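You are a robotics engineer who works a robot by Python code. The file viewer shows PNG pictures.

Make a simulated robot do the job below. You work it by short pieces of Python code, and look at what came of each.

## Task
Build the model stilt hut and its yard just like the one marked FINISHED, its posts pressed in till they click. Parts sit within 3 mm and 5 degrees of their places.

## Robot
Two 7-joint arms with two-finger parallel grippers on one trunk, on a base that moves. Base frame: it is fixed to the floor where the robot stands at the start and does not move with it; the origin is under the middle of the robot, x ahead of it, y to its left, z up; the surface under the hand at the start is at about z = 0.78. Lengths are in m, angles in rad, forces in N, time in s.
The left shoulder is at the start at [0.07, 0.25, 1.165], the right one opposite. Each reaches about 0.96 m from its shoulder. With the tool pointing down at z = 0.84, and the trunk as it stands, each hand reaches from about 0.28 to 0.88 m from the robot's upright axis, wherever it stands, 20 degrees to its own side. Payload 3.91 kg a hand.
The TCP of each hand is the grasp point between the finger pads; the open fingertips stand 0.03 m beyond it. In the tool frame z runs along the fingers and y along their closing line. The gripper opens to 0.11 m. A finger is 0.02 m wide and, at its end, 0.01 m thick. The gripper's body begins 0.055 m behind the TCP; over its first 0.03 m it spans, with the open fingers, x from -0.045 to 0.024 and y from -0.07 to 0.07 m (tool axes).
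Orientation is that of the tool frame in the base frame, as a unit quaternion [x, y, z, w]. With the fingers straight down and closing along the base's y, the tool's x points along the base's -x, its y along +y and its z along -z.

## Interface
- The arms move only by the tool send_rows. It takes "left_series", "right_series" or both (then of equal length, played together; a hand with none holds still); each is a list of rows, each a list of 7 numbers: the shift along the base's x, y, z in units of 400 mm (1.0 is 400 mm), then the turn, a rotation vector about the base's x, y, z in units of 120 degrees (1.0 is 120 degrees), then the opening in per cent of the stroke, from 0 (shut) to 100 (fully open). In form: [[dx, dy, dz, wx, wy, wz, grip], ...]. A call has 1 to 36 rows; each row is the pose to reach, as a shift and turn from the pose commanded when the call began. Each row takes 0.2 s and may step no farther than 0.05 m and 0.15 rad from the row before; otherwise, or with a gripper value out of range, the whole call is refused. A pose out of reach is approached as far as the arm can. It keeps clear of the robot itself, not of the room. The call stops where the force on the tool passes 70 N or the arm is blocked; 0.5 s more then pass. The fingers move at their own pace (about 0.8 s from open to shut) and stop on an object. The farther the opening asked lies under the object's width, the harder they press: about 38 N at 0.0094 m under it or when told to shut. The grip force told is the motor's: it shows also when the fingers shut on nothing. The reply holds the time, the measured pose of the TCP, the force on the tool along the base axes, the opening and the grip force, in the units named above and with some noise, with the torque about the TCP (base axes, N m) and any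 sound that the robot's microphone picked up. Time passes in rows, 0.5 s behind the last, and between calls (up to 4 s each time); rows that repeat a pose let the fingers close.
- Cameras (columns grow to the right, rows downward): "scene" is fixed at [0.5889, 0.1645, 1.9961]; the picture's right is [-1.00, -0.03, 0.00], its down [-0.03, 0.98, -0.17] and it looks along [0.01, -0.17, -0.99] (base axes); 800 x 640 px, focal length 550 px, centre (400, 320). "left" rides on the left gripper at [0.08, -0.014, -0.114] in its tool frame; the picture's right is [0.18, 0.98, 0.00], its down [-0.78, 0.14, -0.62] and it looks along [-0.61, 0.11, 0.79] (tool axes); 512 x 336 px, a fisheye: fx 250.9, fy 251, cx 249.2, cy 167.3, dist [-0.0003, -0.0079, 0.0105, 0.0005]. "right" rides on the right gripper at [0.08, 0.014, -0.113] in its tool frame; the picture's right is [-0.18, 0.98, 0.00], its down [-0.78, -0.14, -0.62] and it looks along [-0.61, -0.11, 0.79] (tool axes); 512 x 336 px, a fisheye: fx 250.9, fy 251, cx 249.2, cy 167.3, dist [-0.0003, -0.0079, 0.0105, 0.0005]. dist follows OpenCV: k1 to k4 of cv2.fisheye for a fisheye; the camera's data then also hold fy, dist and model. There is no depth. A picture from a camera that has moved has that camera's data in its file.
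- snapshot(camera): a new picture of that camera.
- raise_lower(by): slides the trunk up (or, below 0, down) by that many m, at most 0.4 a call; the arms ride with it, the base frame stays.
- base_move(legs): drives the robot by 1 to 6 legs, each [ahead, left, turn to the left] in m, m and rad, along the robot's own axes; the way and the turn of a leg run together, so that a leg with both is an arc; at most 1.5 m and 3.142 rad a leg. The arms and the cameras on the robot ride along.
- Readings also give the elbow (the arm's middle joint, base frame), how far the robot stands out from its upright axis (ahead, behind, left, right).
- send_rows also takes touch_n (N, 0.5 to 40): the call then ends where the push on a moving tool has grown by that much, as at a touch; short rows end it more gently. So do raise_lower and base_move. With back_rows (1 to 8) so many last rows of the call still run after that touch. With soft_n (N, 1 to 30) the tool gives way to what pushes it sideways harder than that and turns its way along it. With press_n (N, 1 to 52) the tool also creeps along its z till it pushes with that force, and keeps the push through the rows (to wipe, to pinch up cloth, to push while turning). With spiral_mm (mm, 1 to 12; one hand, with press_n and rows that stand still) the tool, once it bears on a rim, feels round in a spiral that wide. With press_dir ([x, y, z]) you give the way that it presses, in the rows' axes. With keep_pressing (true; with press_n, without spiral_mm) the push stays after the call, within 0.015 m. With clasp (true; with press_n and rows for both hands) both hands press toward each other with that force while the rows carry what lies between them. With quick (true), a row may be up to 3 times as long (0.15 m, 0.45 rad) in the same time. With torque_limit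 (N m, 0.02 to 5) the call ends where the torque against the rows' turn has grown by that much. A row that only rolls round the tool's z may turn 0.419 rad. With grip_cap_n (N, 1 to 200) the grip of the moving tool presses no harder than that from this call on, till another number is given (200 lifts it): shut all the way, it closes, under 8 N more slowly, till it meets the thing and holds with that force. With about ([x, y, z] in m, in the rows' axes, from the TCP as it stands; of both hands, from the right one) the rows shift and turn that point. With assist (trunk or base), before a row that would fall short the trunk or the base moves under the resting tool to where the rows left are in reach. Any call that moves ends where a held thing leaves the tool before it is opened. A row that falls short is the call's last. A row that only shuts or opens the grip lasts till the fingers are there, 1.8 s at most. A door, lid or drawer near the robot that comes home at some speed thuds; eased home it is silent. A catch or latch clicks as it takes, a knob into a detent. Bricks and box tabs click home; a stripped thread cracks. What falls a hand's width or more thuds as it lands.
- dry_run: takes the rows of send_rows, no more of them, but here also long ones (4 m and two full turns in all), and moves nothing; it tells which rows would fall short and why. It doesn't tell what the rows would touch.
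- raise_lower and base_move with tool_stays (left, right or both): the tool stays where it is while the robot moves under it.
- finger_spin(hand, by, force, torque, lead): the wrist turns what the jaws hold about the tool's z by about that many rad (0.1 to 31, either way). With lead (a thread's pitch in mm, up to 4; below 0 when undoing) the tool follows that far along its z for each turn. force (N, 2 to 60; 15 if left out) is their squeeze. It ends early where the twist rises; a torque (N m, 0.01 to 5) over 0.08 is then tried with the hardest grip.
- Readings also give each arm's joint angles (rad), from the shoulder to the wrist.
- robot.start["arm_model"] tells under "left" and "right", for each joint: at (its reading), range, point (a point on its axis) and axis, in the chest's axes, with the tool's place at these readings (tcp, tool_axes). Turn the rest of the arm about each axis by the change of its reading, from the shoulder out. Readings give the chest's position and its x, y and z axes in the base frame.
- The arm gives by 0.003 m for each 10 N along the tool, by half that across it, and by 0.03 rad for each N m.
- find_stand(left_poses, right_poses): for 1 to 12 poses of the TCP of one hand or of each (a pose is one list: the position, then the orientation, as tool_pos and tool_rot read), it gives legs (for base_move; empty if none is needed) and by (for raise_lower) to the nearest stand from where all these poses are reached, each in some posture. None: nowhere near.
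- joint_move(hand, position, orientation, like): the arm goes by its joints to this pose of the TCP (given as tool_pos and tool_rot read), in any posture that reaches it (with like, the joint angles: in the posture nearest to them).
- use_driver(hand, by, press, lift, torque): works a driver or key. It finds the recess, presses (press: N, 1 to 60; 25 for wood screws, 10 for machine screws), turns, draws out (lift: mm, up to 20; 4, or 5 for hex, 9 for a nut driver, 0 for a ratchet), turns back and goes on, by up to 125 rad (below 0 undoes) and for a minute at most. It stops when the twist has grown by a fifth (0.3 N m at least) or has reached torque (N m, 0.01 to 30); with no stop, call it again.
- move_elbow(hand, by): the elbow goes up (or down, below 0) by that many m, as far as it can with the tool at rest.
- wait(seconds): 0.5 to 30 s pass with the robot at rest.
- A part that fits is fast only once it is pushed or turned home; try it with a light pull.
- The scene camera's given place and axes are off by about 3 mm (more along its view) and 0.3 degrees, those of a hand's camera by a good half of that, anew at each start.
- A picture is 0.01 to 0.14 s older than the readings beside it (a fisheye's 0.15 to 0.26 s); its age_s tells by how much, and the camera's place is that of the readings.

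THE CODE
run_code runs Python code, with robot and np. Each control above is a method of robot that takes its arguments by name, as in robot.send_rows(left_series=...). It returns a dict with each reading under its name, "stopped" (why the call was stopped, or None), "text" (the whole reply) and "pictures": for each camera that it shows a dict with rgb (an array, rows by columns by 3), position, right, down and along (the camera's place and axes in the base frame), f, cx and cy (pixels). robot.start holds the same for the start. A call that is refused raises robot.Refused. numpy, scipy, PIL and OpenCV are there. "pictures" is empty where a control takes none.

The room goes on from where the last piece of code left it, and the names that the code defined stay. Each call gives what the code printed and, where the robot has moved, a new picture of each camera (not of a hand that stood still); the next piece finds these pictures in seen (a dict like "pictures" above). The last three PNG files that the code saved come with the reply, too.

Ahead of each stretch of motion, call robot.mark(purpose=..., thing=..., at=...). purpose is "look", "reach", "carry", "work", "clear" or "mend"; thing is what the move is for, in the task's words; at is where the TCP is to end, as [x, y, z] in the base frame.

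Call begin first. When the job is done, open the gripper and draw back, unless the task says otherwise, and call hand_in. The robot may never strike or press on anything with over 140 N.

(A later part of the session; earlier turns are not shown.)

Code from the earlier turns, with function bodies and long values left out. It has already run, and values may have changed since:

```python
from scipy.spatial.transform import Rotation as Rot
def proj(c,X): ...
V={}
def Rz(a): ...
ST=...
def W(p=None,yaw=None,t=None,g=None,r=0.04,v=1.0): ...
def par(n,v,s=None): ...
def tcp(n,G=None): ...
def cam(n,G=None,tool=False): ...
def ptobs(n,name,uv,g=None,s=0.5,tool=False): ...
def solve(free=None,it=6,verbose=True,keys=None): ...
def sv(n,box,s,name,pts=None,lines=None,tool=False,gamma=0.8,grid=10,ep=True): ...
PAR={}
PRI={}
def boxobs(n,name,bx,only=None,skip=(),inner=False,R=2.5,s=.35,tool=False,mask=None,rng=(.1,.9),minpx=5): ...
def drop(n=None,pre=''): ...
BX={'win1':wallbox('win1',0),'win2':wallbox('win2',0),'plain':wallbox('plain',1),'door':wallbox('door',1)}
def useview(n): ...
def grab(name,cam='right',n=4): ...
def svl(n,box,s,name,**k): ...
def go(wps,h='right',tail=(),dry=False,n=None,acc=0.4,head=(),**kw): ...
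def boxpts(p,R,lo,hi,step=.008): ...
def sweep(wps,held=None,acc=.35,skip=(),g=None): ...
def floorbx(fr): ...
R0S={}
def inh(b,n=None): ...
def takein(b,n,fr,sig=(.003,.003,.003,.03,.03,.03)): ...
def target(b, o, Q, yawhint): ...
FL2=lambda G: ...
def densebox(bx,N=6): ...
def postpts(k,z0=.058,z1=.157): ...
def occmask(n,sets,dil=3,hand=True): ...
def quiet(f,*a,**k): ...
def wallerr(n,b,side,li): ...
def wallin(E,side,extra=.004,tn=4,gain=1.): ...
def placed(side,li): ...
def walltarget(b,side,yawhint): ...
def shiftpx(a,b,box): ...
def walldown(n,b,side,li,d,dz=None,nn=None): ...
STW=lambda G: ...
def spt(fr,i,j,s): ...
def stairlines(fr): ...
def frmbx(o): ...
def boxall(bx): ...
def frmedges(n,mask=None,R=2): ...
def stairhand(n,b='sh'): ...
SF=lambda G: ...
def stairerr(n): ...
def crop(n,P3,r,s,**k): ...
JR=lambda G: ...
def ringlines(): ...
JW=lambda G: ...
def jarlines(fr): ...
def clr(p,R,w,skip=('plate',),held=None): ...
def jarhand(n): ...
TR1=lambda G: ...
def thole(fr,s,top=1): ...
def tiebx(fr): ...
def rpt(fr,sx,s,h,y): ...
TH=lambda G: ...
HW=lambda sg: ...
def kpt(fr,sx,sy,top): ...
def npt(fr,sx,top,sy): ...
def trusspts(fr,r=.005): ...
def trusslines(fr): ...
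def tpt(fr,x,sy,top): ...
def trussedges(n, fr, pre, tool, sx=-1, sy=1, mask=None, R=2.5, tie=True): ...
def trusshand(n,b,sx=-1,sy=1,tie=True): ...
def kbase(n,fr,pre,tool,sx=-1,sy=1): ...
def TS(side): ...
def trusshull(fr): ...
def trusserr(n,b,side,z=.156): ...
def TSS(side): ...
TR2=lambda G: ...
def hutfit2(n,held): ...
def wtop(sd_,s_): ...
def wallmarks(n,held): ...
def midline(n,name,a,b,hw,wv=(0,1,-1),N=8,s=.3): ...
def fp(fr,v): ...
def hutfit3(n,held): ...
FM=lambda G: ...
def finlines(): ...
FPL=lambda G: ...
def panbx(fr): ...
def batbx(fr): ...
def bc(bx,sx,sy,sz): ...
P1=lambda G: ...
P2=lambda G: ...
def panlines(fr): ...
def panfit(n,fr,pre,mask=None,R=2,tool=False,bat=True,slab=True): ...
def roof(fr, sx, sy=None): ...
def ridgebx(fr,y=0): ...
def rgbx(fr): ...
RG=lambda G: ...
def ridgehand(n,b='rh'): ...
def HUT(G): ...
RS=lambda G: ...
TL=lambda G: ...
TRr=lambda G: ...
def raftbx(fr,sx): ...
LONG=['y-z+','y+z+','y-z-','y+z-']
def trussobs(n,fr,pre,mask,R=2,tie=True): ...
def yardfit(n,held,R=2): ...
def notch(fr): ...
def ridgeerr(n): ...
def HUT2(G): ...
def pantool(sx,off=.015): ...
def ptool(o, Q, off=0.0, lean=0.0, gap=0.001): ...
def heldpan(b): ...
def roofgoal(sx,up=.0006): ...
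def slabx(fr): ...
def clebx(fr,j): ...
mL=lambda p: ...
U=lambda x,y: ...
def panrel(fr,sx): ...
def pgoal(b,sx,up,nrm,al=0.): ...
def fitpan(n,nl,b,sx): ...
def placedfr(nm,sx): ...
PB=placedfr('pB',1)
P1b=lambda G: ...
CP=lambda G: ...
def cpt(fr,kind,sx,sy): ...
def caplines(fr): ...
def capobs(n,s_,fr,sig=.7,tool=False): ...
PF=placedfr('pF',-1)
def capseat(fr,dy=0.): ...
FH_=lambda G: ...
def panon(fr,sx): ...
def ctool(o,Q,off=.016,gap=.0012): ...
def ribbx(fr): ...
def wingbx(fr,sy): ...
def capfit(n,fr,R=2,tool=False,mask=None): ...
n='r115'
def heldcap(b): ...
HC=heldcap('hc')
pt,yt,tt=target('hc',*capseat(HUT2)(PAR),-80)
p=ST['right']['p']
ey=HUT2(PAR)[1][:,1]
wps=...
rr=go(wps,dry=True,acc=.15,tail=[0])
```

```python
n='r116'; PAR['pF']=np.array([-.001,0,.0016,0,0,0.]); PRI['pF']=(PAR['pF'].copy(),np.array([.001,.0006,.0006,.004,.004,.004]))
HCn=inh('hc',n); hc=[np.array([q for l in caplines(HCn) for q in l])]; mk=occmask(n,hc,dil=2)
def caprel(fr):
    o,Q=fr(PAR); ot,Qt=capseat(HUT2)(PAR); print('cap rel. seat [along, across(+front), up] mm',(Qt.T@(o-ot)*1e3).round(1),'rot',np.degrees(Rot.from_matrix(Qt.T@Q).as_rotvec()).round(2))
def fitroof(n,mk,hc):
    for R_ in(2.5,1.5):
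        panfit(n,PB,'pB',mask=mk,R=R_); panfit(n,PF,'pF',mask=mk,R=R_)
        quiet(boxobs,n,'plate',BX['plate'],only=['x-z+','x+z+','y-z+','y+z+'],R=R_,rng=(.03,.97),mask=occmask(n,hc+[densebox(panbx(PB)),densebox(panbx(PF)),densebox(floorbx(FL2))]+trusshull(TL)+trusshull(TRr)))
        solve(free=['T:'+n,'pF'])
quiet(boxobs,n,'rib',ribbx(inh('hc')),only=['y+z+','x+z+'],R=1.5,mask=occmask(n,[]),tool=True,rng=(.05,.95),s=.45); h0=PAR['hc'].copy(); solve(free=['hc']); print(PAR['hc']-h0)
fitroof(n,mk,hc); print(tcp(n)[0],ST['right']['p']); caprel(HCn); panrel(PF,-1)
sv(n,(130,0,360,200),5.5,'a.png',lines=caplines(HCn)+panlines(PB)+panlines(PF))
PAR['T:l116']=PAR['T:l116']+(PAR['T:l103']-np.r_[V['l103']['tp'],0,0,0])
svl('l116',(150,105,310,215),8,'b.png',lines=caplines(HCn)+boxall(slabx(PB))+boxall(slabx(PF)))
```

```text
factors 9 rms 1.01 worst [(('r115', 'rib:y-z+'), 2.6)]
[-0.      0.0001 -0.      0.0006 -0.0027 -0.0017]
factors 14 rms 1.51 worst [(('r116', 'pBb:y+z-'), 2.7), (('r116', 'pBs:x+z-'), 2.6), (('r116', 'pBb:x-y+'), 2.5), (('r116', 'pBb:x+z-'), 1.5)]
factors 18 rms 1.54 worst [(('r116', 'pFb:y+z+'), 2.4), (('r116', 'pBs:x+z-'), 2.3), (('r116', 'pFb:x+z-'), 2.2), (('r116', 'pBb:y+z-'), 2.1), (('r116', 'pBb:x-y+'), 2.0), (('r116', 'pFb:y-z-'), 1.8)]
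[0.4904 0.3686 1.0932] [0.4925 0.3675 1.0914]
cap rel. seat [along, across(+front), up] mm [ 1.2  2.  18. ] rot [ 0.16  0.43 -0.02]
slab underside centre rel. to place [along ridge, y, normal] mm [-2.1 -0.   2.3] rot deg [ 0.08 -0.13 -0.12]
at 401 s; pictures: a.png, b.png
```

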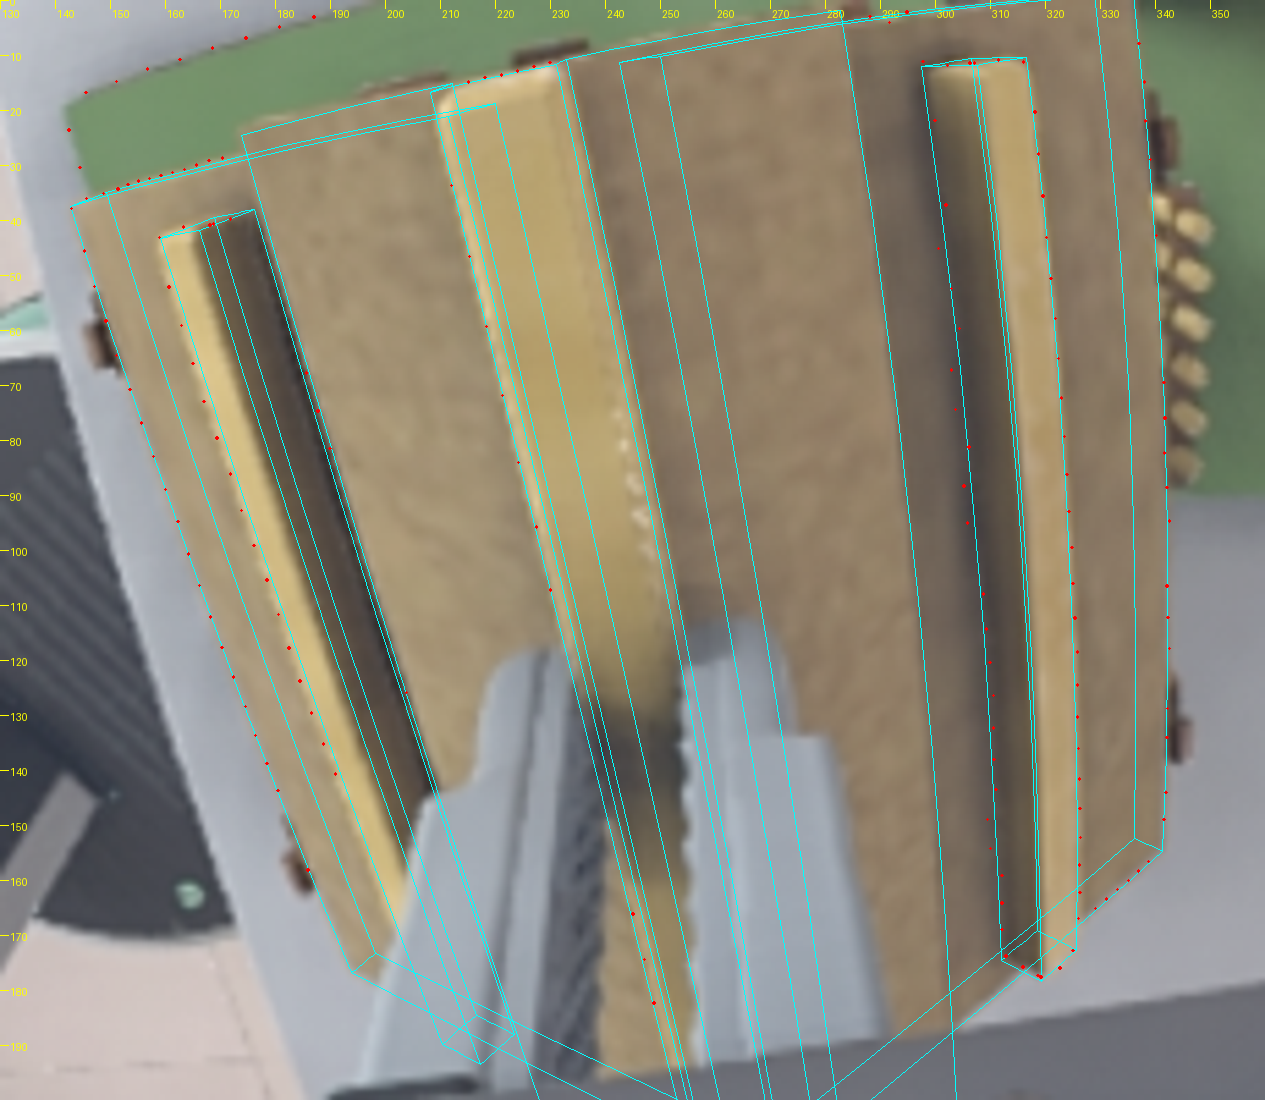

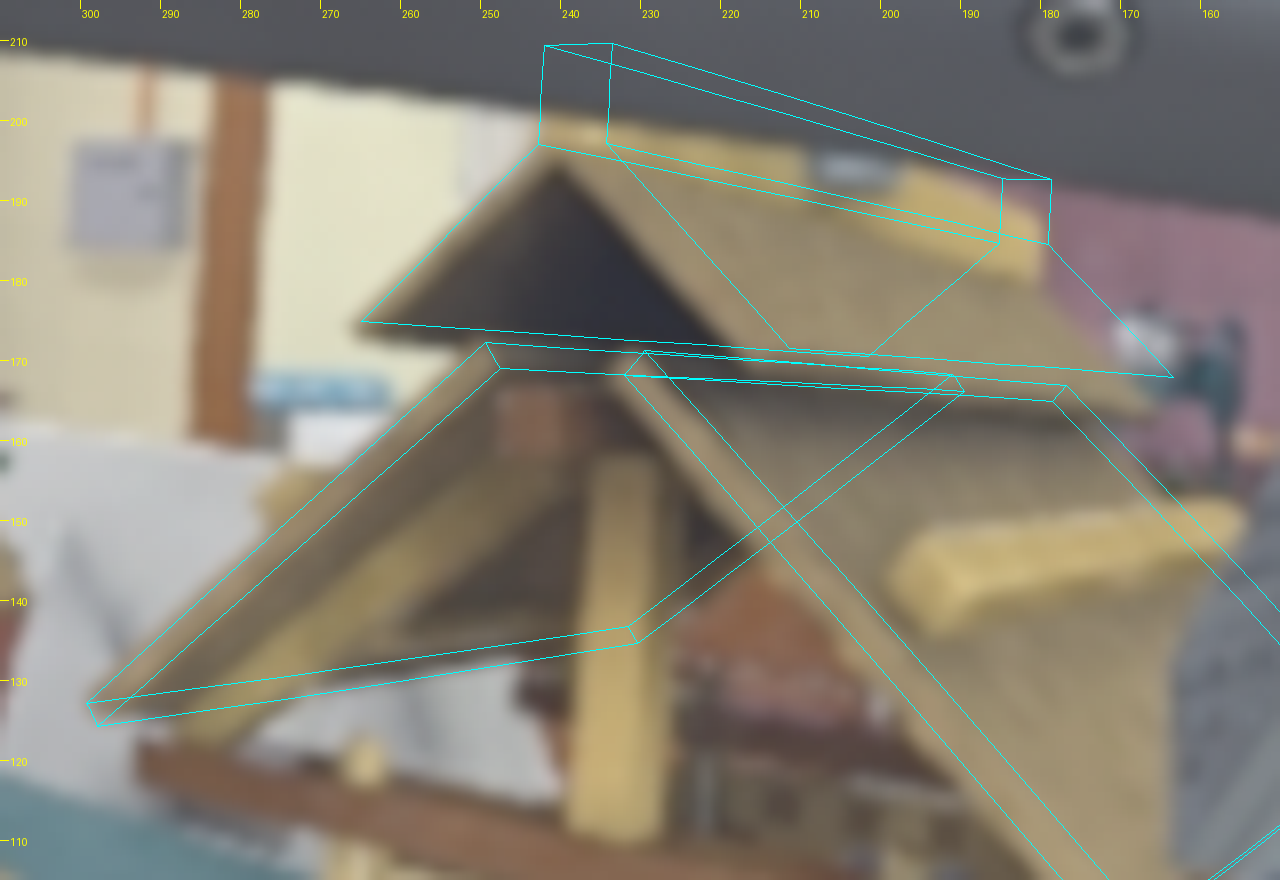

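```python
n='r116'; R0S['hc2']=R0S['hc']; par('hc2',PAR['hc'].copy(),[.003,.0005,.003,.005,.04,.004]); drop(n,'rib')
sv(n,(165,0,295,45),10,'a.png',lines=caplines(inh('hc',n)))
svl('l116',(155,150,275,205),11,'b.png')
```

```text
at 401 s; pictures: a.png, b.png
```

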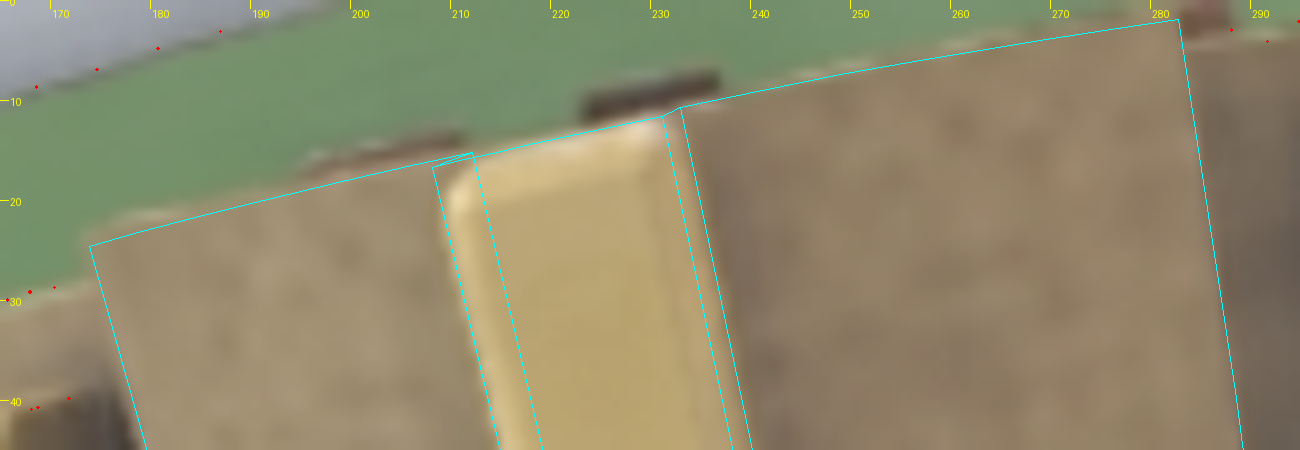

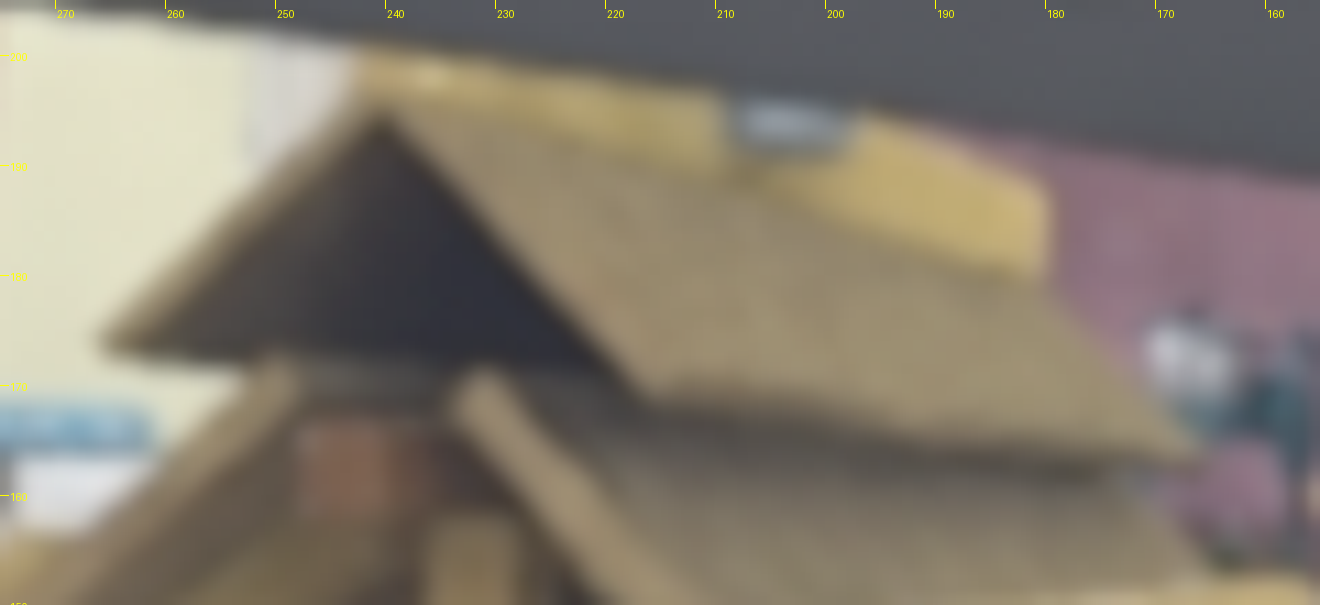

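```python
HC2=inh('hc2','r116'); U=lambda x,y:(275-x/11,205-y/11); n='l116'
def upt(fr,sx,sy):   # underside corner of a wing
    return bc(wingbx(fr,sy),sx,sy,-1)
def apex(fr,sx): return lambda G:fr(G)[0]+fr(G)[1]@np.array([sx*G['cpd'][0],0,.0295])
for j,(uv,g,s) in enumerate([(U(95,340),cpt(HC2,'W',1,-1),.6),(U(116,360),upt(HC2,1,-1),.8),(U(648,407),upt(HC2,1,1),.6),(U(382,112),apex(HC2,1),.7),(U(1208,448),cpt(HC2,'W',-1,1),.7),(U(1052,185),cpt(HC2,'R',-1,1),.6),(U(1045,280),cpt(HC2,'B',-1,1),.6),(U(352,95),cpt(HC2,'B',1,-1),.8),
   (U(275,350),bc(slabx(PB),1,1,1),.7),(U(482,365),bc(slabx(PF),1,-1,1),.7),(U(450,400),bc(slabx(PF),1,-1,-1),1.)]): ptobs(n,f'c{j}',uv,g,s)
print(proj(cam(n),[bc(slabx(PF),1,-1,1)(PAR),bc(slabx(PB),1,1,1)(PAR)]))
mL=occmask(n,[densebox(panbx(PB)),densebox(panbx(PF))],dil=2)
quiet(boxobs,n,'tlt',tiebx(TL),only=LONG,R=2,mask=lambda p:163<p[0]<305 and mL(p),s=.6); quiet(boxobs,n,'fl2',floorbx(FL2),only=['y+z-','x-z+'],R=2,mask=lambda p:p[1]>3,s=.6)
quiet(boxobs,n,'pB',slabx(PB),only=['x+z+'],R=2,mask=lambda p:p[1]<147 or 160<p[1]<170,s=.5); quiet(boxobs,n,'pF',slabx(PF),only=['x+z-'],R=2,s=.5,mask=lambda p:p[1]>105)
capfit('r116',inh('hc2'),2,tool=True,mask=lambda p:occmask('r116',[])(p) and not(222<p[0]<238 and p[1]<13) and not(195<p[0]<212 and p[1]<19)) if False else None
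m16=occmask('r116',[]); capfit('r116',inh('hc2'),1.8,tool=True,mask=lambda p:m16(p) and not(193<p[0]<238 and p[1]<20))
solve(free=['hc2','T:r116','T:l116','pF']); print(PAR['hc2'],PAR['hc'],tcp('r116')[0]); caprel(HC2); panrel(PF,-1)
svl('l116',(150,105,310,215),8,'b.png',lines=caplines(HC2)+boxall(slabx(PB))+boxall(slabx(PF)))
sv('r116',(130,0,360,200),5.5,'a.png',lines=caplines(HC2)+boxall(slabx(PB))+boxall(slabx(PF)))
```

```text
[[229.3798 171.178 ]
 [249.3609 172.1431]]
factors 42 rms 1.44 worst [(('l116', 'tlt:y+z+'), 2.9), (('r116', 'pFb:y+z+'), 2.7), (('r116', 'pBb:x-y+'), 2.7), (('r116', 'rib:y-z+'), 2.4), (('r116', 'pFb:x+z-'), 2.4), (('r116', 'pBs:x+z-'), 2.3)]
[-0.0157  0.0002  0.0643  0.002   0.0296  0.0002] [-0.0169  0.0005  0.0612 -0.003  -0.0046 -0.0039] [0.4906 0.3686 1.0926]
cap rel. seat [along, across(+front), up] mm [ 2.4  2.1 14.3] rot [ 0.45 -1.52 -0.28]
slab underside centre rel. to place [along ridge, y, normal] mm [-2.1 -0.3  1.9] rot deg [ 0.09  0.   -0.12]
at 401 s; pictures: b.png, a.png
```

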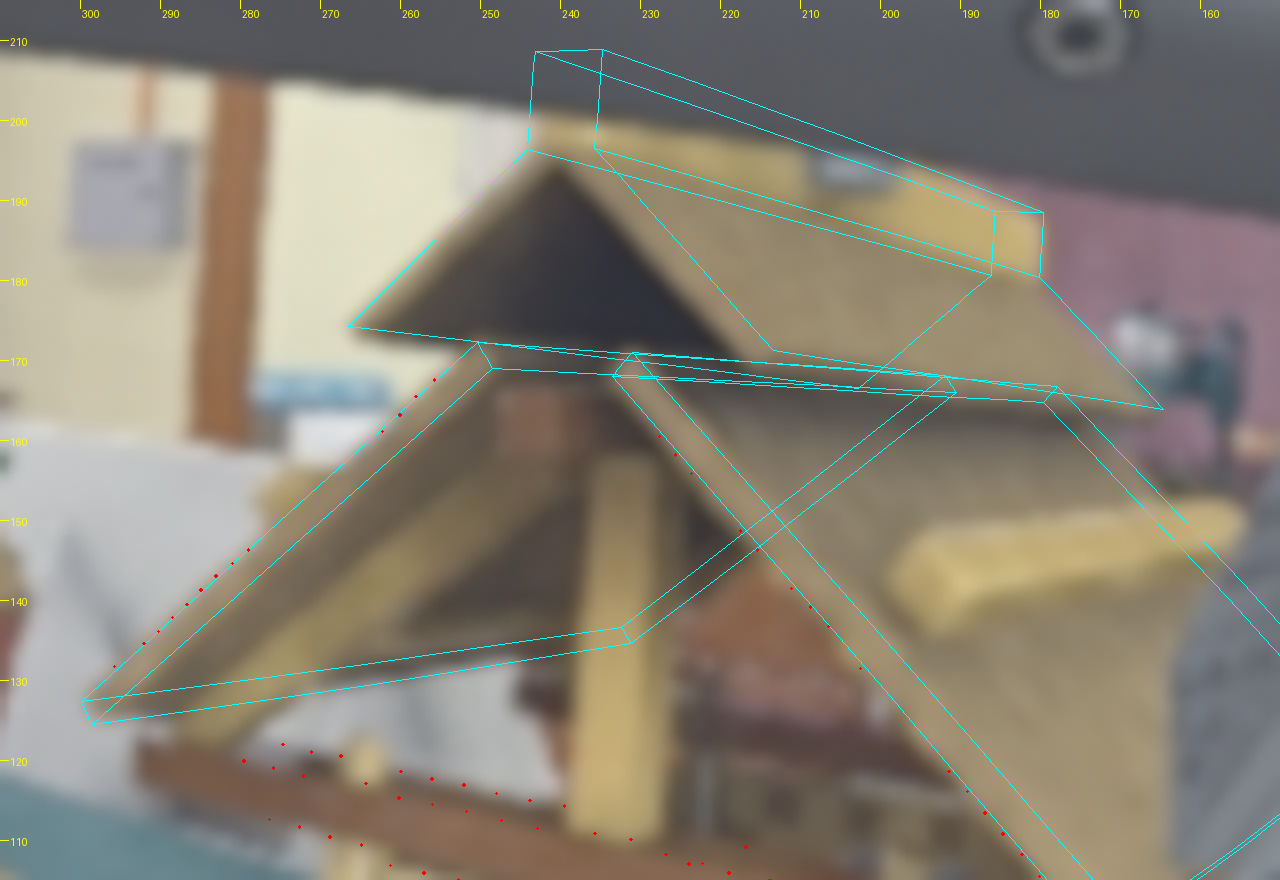

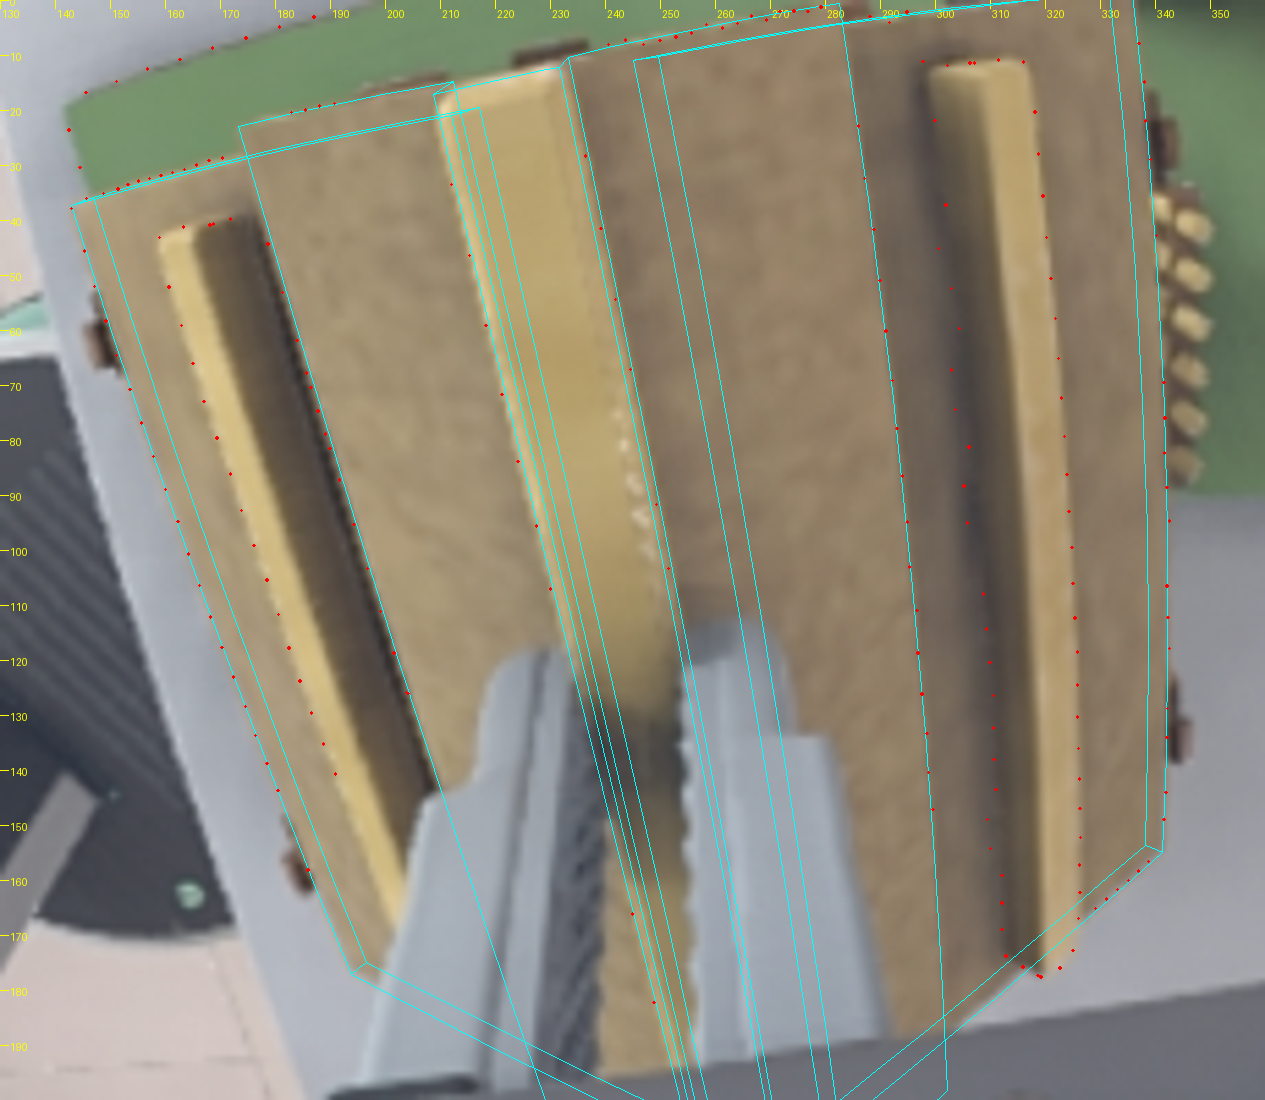

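```python
useview('r116')
o,Q=capseat(HUT2)(PAR); pt,yt,tt=target('hc2',o,Q,-80); print(pt,yt,tt,ST['right']['p'],ST['right']['t'])
wps=[W(pt+[0,0,.007],yaw=yt,t=tt,v=.06,r=.002),W(pt+[0,0,-.003],v=.04)]
robot.mark(purpose='carry',thing='ridge cap',at=[float(x) for x in pt])
r=go(wps,touch_n=3)
grab('r117','right'); grab('l117','left',8)
PAR['T:l117']=PAR['T:l117']+(PAR['T:l116']-np.r_[V['l116']['tp'],0,0,0])
sv('r117',(130,0,360,200),5.5,'a.png')
svl('l117',(150,105,310,215),8,'b.png',lines=caplines(capseat(HUT2)))
```

```text
[0.4923 0.3682 1.0779] -79.52970988059448 [-0.0288 -0.0074 -0.    ] [0.4906 0.3686 1.0926] [-0.0042  0.0052  0.    ]
grip [0, 0, 0, 0, 0, 0, 0, 0, 0]
t 403.3 stop: stopped in row 8 (right hand): the force on the tool changed by as much as was asked; the commanded pose now lies on the row's line, as far along as the tool got | est [0.4946 0.3668 1.0808] -79.45 read [0.4946 0.3668 1.0808] yaw -79.45 tilt [-1.7  -0.08] 
    F [-0.1, -0.5, -0.5] Tq [-0.02, 0.01, -0.04] w 0.0111 gf 38.2 q [1.545, 0.188, -1.527, 1.377, -1.6, 1.63, 0.091] elb [0.5685, 0.0066, 1.264]
   > stopped in row 8 (right hand): the force on the tool changed by as much as was asked; the commanded pose now lies on the row's line, as far along as the tool got
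at 403 s; pictures: scene, right, a.png, b.png
```

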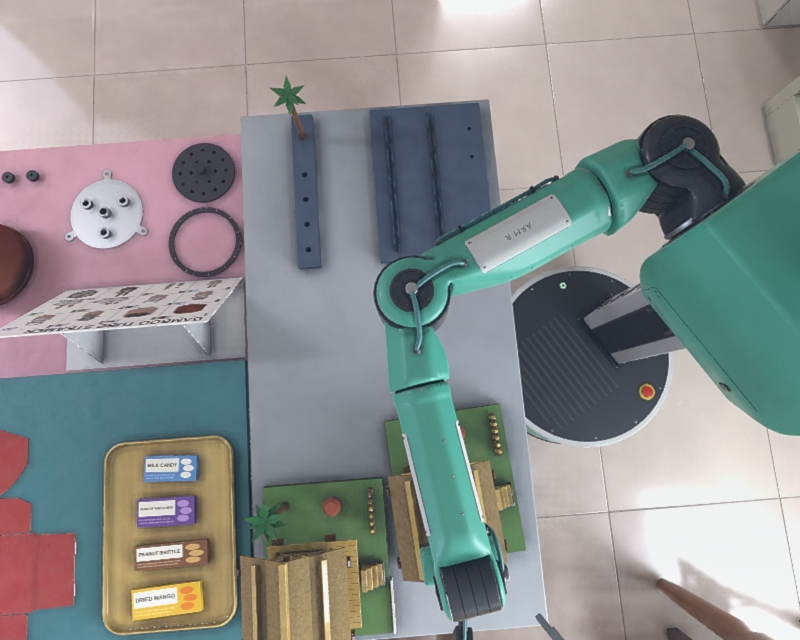

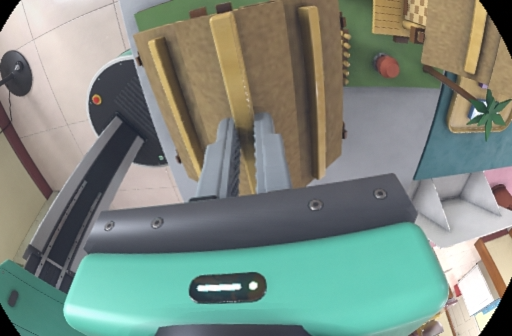

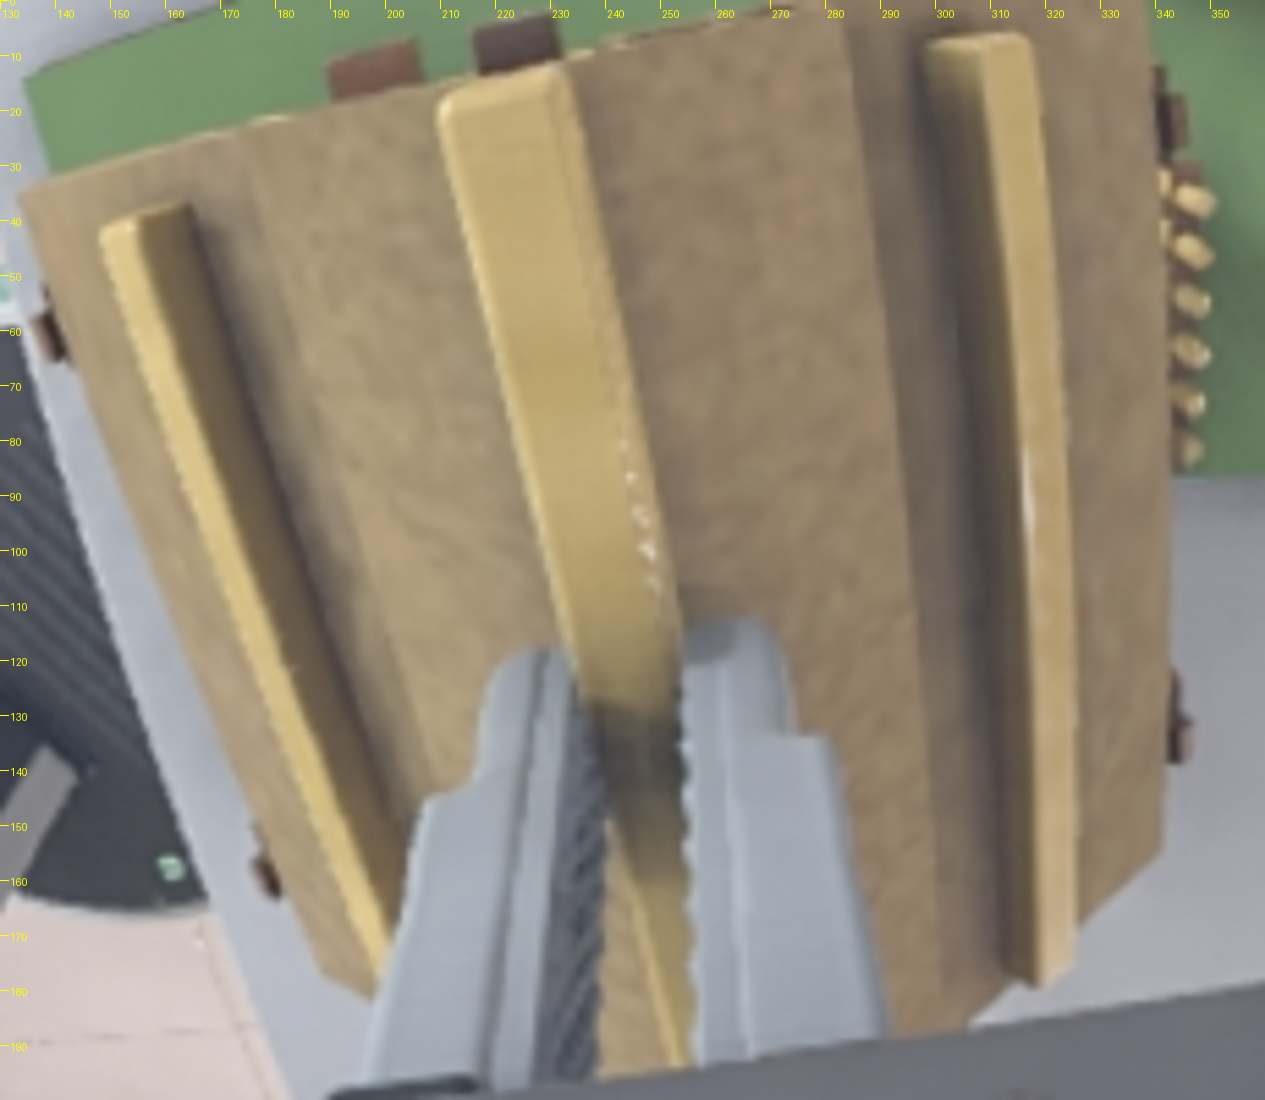

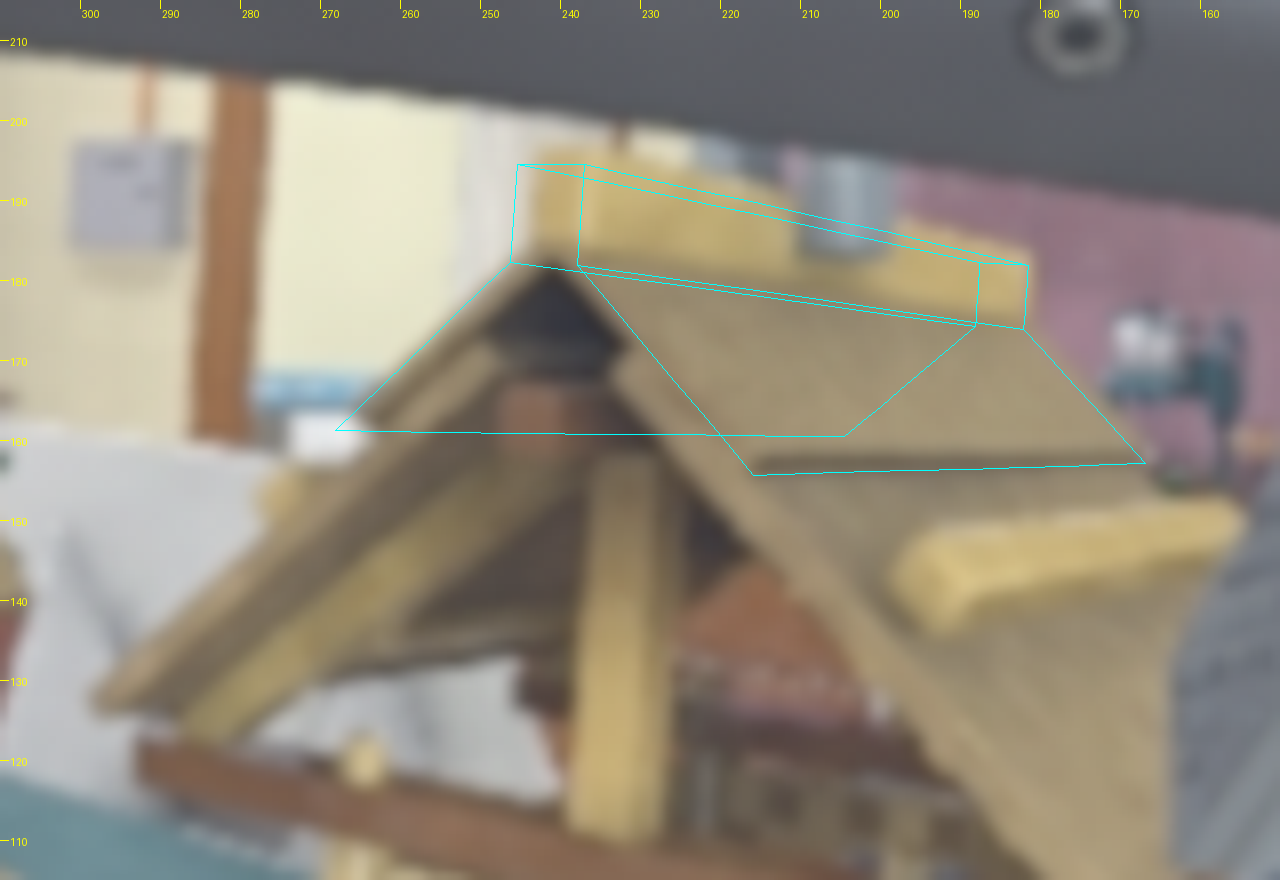

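```python
def capcheck(n,nl,lp,b='hc2'):
    H_=inh(b,n); hc=[np.array([q for l in caplines(H_) for q in l])]; mk=occmask(n,hc,dil=3)
    for R_ in(3,1.5):
        for fr,pre in((PB,'pB'),(PF,'pF')):
            mb=occmask(n,[densebox(batbx(fr))],dil=2,hand=False)
            quiet(boxobs,n,pre+'s',slabx(fr),only=['y+z+','y-z+','x+z+','x-z+'],R=R_,mask=lambda p:mk(p) and mb(p),rng=(.03,.97))
        quiet(boxobs,n,'plate',BX['plate'],only=['x-z+','x+z+','y-z+','y+z+'],R=R_,rng=(.03,.97),mask=occmask(n,hc+[densebox(panbx(PB)),densebox(panbx(PF)),densebox(floorbx(FL2))]+trusshull(TL)+trusshull(TRr)))
        solve(free=['T:'+n])
    print(tcp(n)[0]); caprel(H_); return H_
H17=capcheck('r117','l117',None)
sv('r117',(125,0,355,200),5.5,'a.png',lines=caplines(H17)+boxall(slabx(PB))+boxall(slabx(PF))+boxall(BX['plate']))
svl('l117',(150,105,310,215),8,'b.png',lines=caplines(H17)+boxall(slabx(PB))+boxall(slabx(PF)))
svl('l117',(155,145,275,205),11,'c.png')
```

```text
factors 6 rms 0.60 worst []
factors 6 rms 0.58 worst []
[0.4939 0.3655 1.0807]
cap rel. seat [along, across(+front), up] mm [-3.  -0.7  2.8] rot [ 0.34  0.12 -0.12]
at 403 s; pictures: a.png, b.png, c.png
```

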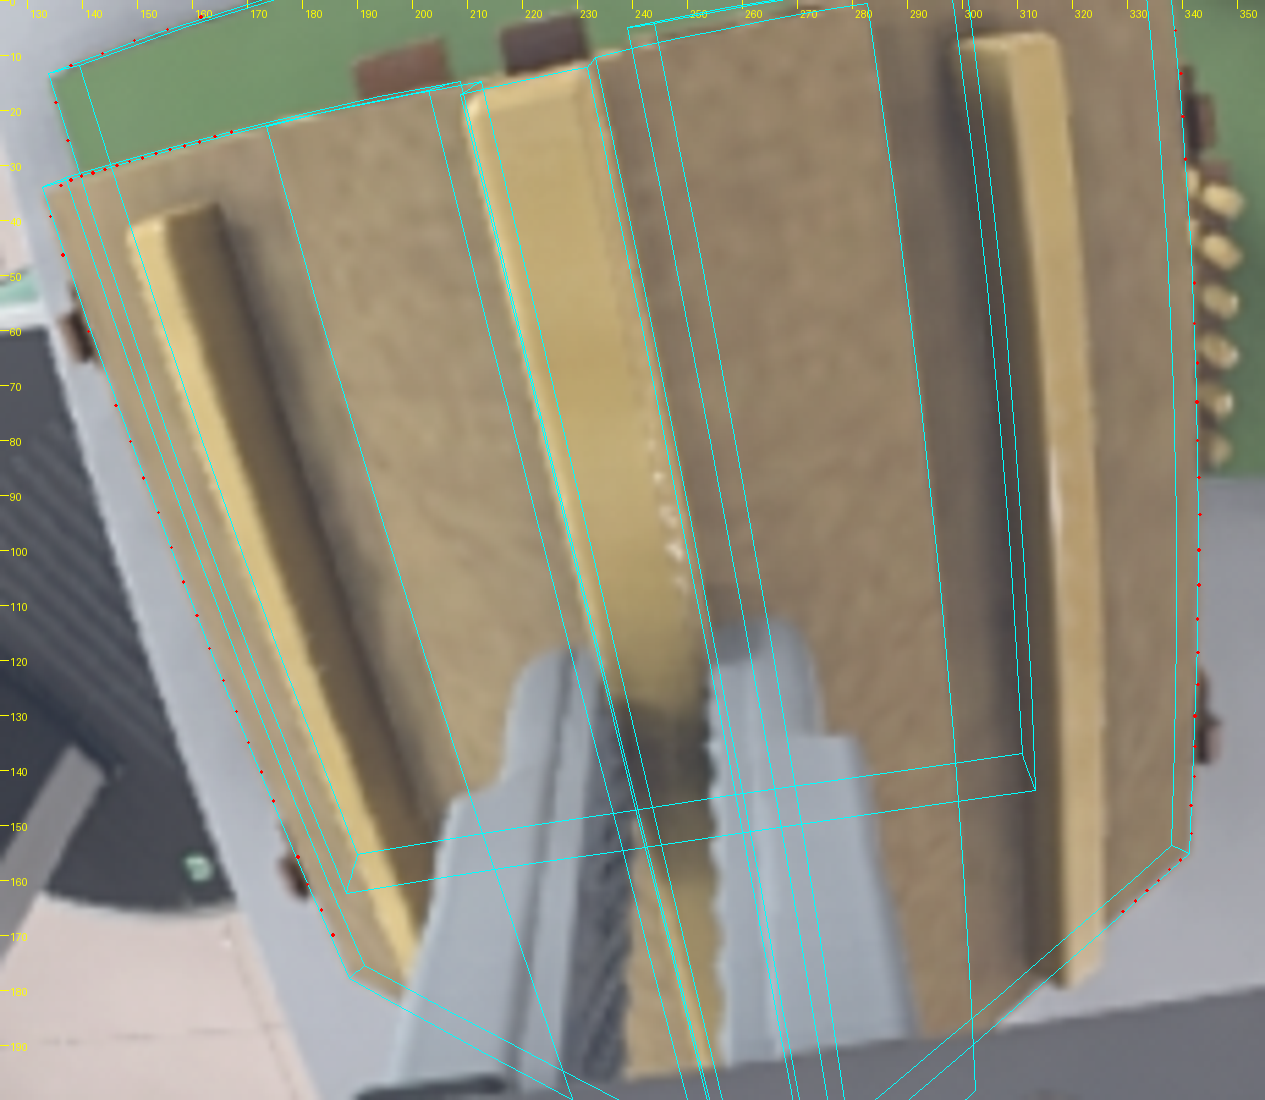

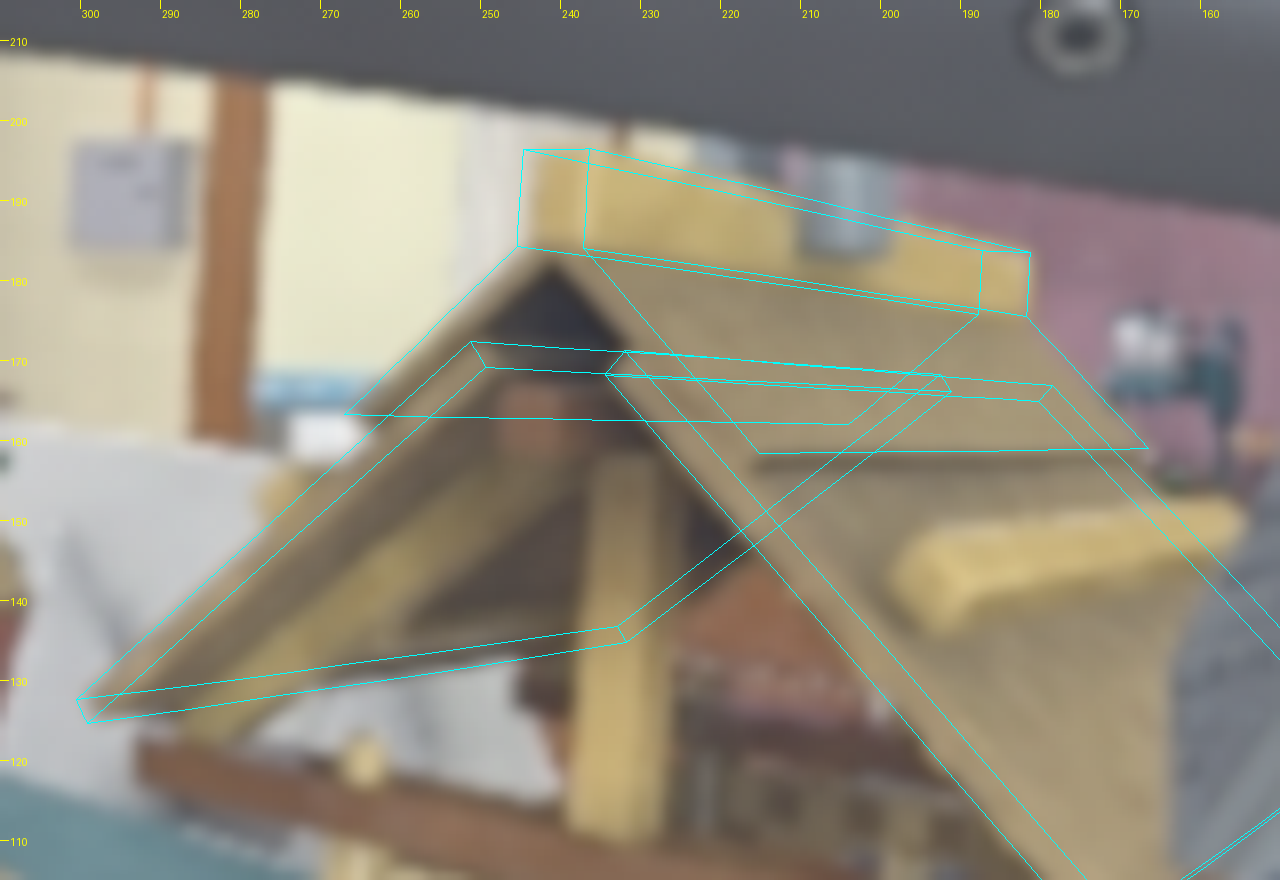

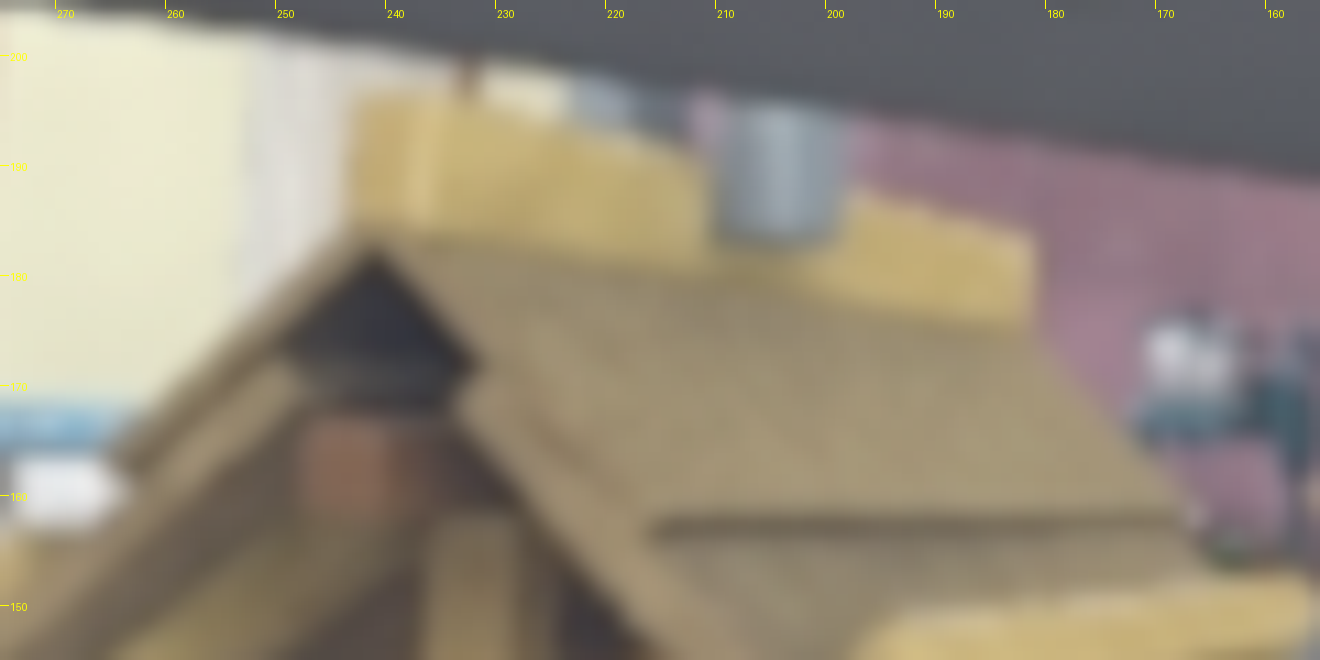

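```python
from scipy.ndimage import map_coordinates
def prof(n,fr,yv,z,xs):
    o,Q=fr(PAR); im=np.asarray(V[n]['rgb']).astype(float); out=[]
    for y in yv:
        uv=proj(cam(n),[o+Q@np.array([x,y,z]) for x in xs]); out.append([map_coordinates(im[:,:,c],[uv[:,1]-.5,uv[:,0]-.5],order=3,mode='nearest') for c in range(3)])
    return np.mean(out,0).T
def edgepos(P_,xs):
    g=np.linalg.norm(np.gradient(P_,axis=0),axis=1); i=g.argmax(); w=np.clip(g-.5*g[i],0,None); 
    lo=i; hi=i
    while lo>0 and w[lo-1]>0: lo-=1
    while hi<len(g)-1 and w[hi+1]>0: hi+=1
    return (xs[lo:hi+1]*w[lo:hi+1]).sum()/w[lo:hi+1].sum()
for n in('s43','s44'):
  for sx,nm in((1,'back'),(-1,'front')):
    fr=panon(HUT2,sx); res=[]
    for yv,z,L in((np.linspace(-.045,-.02,8),.0079,.0905),(np.linspace(.02,.045,8),.0079,.0905),(np.linspace(-.003,.003,4),.018,.0826)):
        e=[edgepos(prof(n,fr,yv,z,xs),xs) for xs in(np.linspace(-L-.005,-L+.005,51),np.linspace(L-.005,L+.005,51))]; res.append((round((e[0]+L)*1e3,1),round((e[1]-L)*1e3,1)))
    print(n,nm,res)
  fr=lambda G:(HUT2(G)[0]+[0,0,.2183],HUT2(G)[1]@Rz(90)); e=[edgepos(prof(n,fr,np.linspace(-.003,.003,4),0,xs),xs) for xs in(np.linspace(-.099,-.088,51),np.linspace(.088,.099,51))]; print('ridge',np.round(e,4))
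  for sx in(1,-1):
    fr=lambda G:(HUT2(G)[0]+HUT2(G)[1]@np.array([sx*.0975,0,.160]),HUT2(G)[1]@Rz(90))
    xs=np.linspace(-.075,.075,301); P_=prof(n,fr,[0],0,xs); dk=np.clip(np.median(P_[:,1])-P_[:,1],0,None)
    print(' stops',sx,[round((xs[m]*dk[m]**2).sum()/(dk[m]**2).sum(),4) for m in(xs<-.045,xs>.045)])
```

```text
s43 back [(np.float64(0.7), np.float64(-0.5)), (np.float64(0.9), np.float64(-0.5)), (np.float64(1.0), np.float64(-0.3))]
s43 front [(np.float64(-1.0), np.float64(-1.5)), (np.float64(0.5), np.float64(-1.7)), (np.float64(1.1), np.float64(-1.1))]
ridge [-0.0978  0.0945]
 stops 1 [np.float64(-0.065), np.float64(0.0553)]
 stops -1 [np.float64(-0.0547), np.float64(0.0563)]
s44 back [(np.float64(0.7), np.float64(-0.5)), (np.float64(0.9), np.float64(-0.5)), (np.float64(1.1), np.float64(-0.3))]
s44 front [(np.float64(0.8), np.float64(-1.5)), (np.float64(0.5), np.float64(-1.8)), (np.float64(1.0), np.float64(-1.1))]
ridge [-0.0978  0.0945]
 stops 1 [np.float64(-0.0655), np.float64(0.0552)]
 stops -1 [np.float64(-0.0546), np.float64(0.0563)]
at 403 s; pictures: none, as the robot has not moved
```

```python
useview('r117'); PAR['pF'][0]=-.0007; PRI['pF']=(PAR['pF'].copy(),np.array([.0004,.0005,.0005,.003,.003,.003]))
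Q=capseat(HUT2)(PAR)[1]; p=ST['right']['p']; d=Q@np.array([.0024,.0005,0])
wps=[W(p+d,v=.04,r=.0005),W(p+d+[0,0,-.0045],v=.035)]
robot.mark(purpose='carry',thing='ridge cap',at=[float(x) for x in p+d+[0,0,-.002]])
r=go(wps,touch_n=3)
grab('r118','right'); grab('l118','left',8)
H18=capcheck('r118','l118',None)
sv('r118',(125,0,355,200),5.5,'a.png',lines=caplines(H18)+boxall(slabx(PB))+boxall(slabx(PF)))
svl('l118',(155,145,275,205),11,'c.png')
```

```text
grip [0, 0, 0, 0, 0]
t 404.6 stop: stopped in row 4 (right hand): the force on the tool changed by as much as was asked; the commanded pose now lies on the row's line, as far along as the tool got | est [0.4936 0.3693 1.0799] -79.61 read [0.4936 0.3693 1.0799] yaw -79.61 tilt [-2.03 -0.1 ] 
    F [-0.6, -1.5, 0.7] Tq [-0.2, -0.02, -0.04] w 0.0111 gf 37.8 q [1.545, 0.18, -1.529, 1.365, -1.6, 1.632, 0.087] elb [0.5714, 0.0076, 1.2619]
   > stopped in row 4 (right hand): the force on the tool changed by as much as was asked; the commanded pose now lies on the row's line, as far along as the tool got
factors 6 rms 1.15 worst [(('r118', 'pFs:x+z+'), 2.1)]
factors 6 rms 0.80 worst []
[0.4931 0.3693 1.0803]
cap rel. seat [along, across(+front), up] mm [ 0.4 -0.7  2.6] rot [ 0.29  0.46 -0.14]
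at 405 s; pictures: scene, a.png, c.png
```

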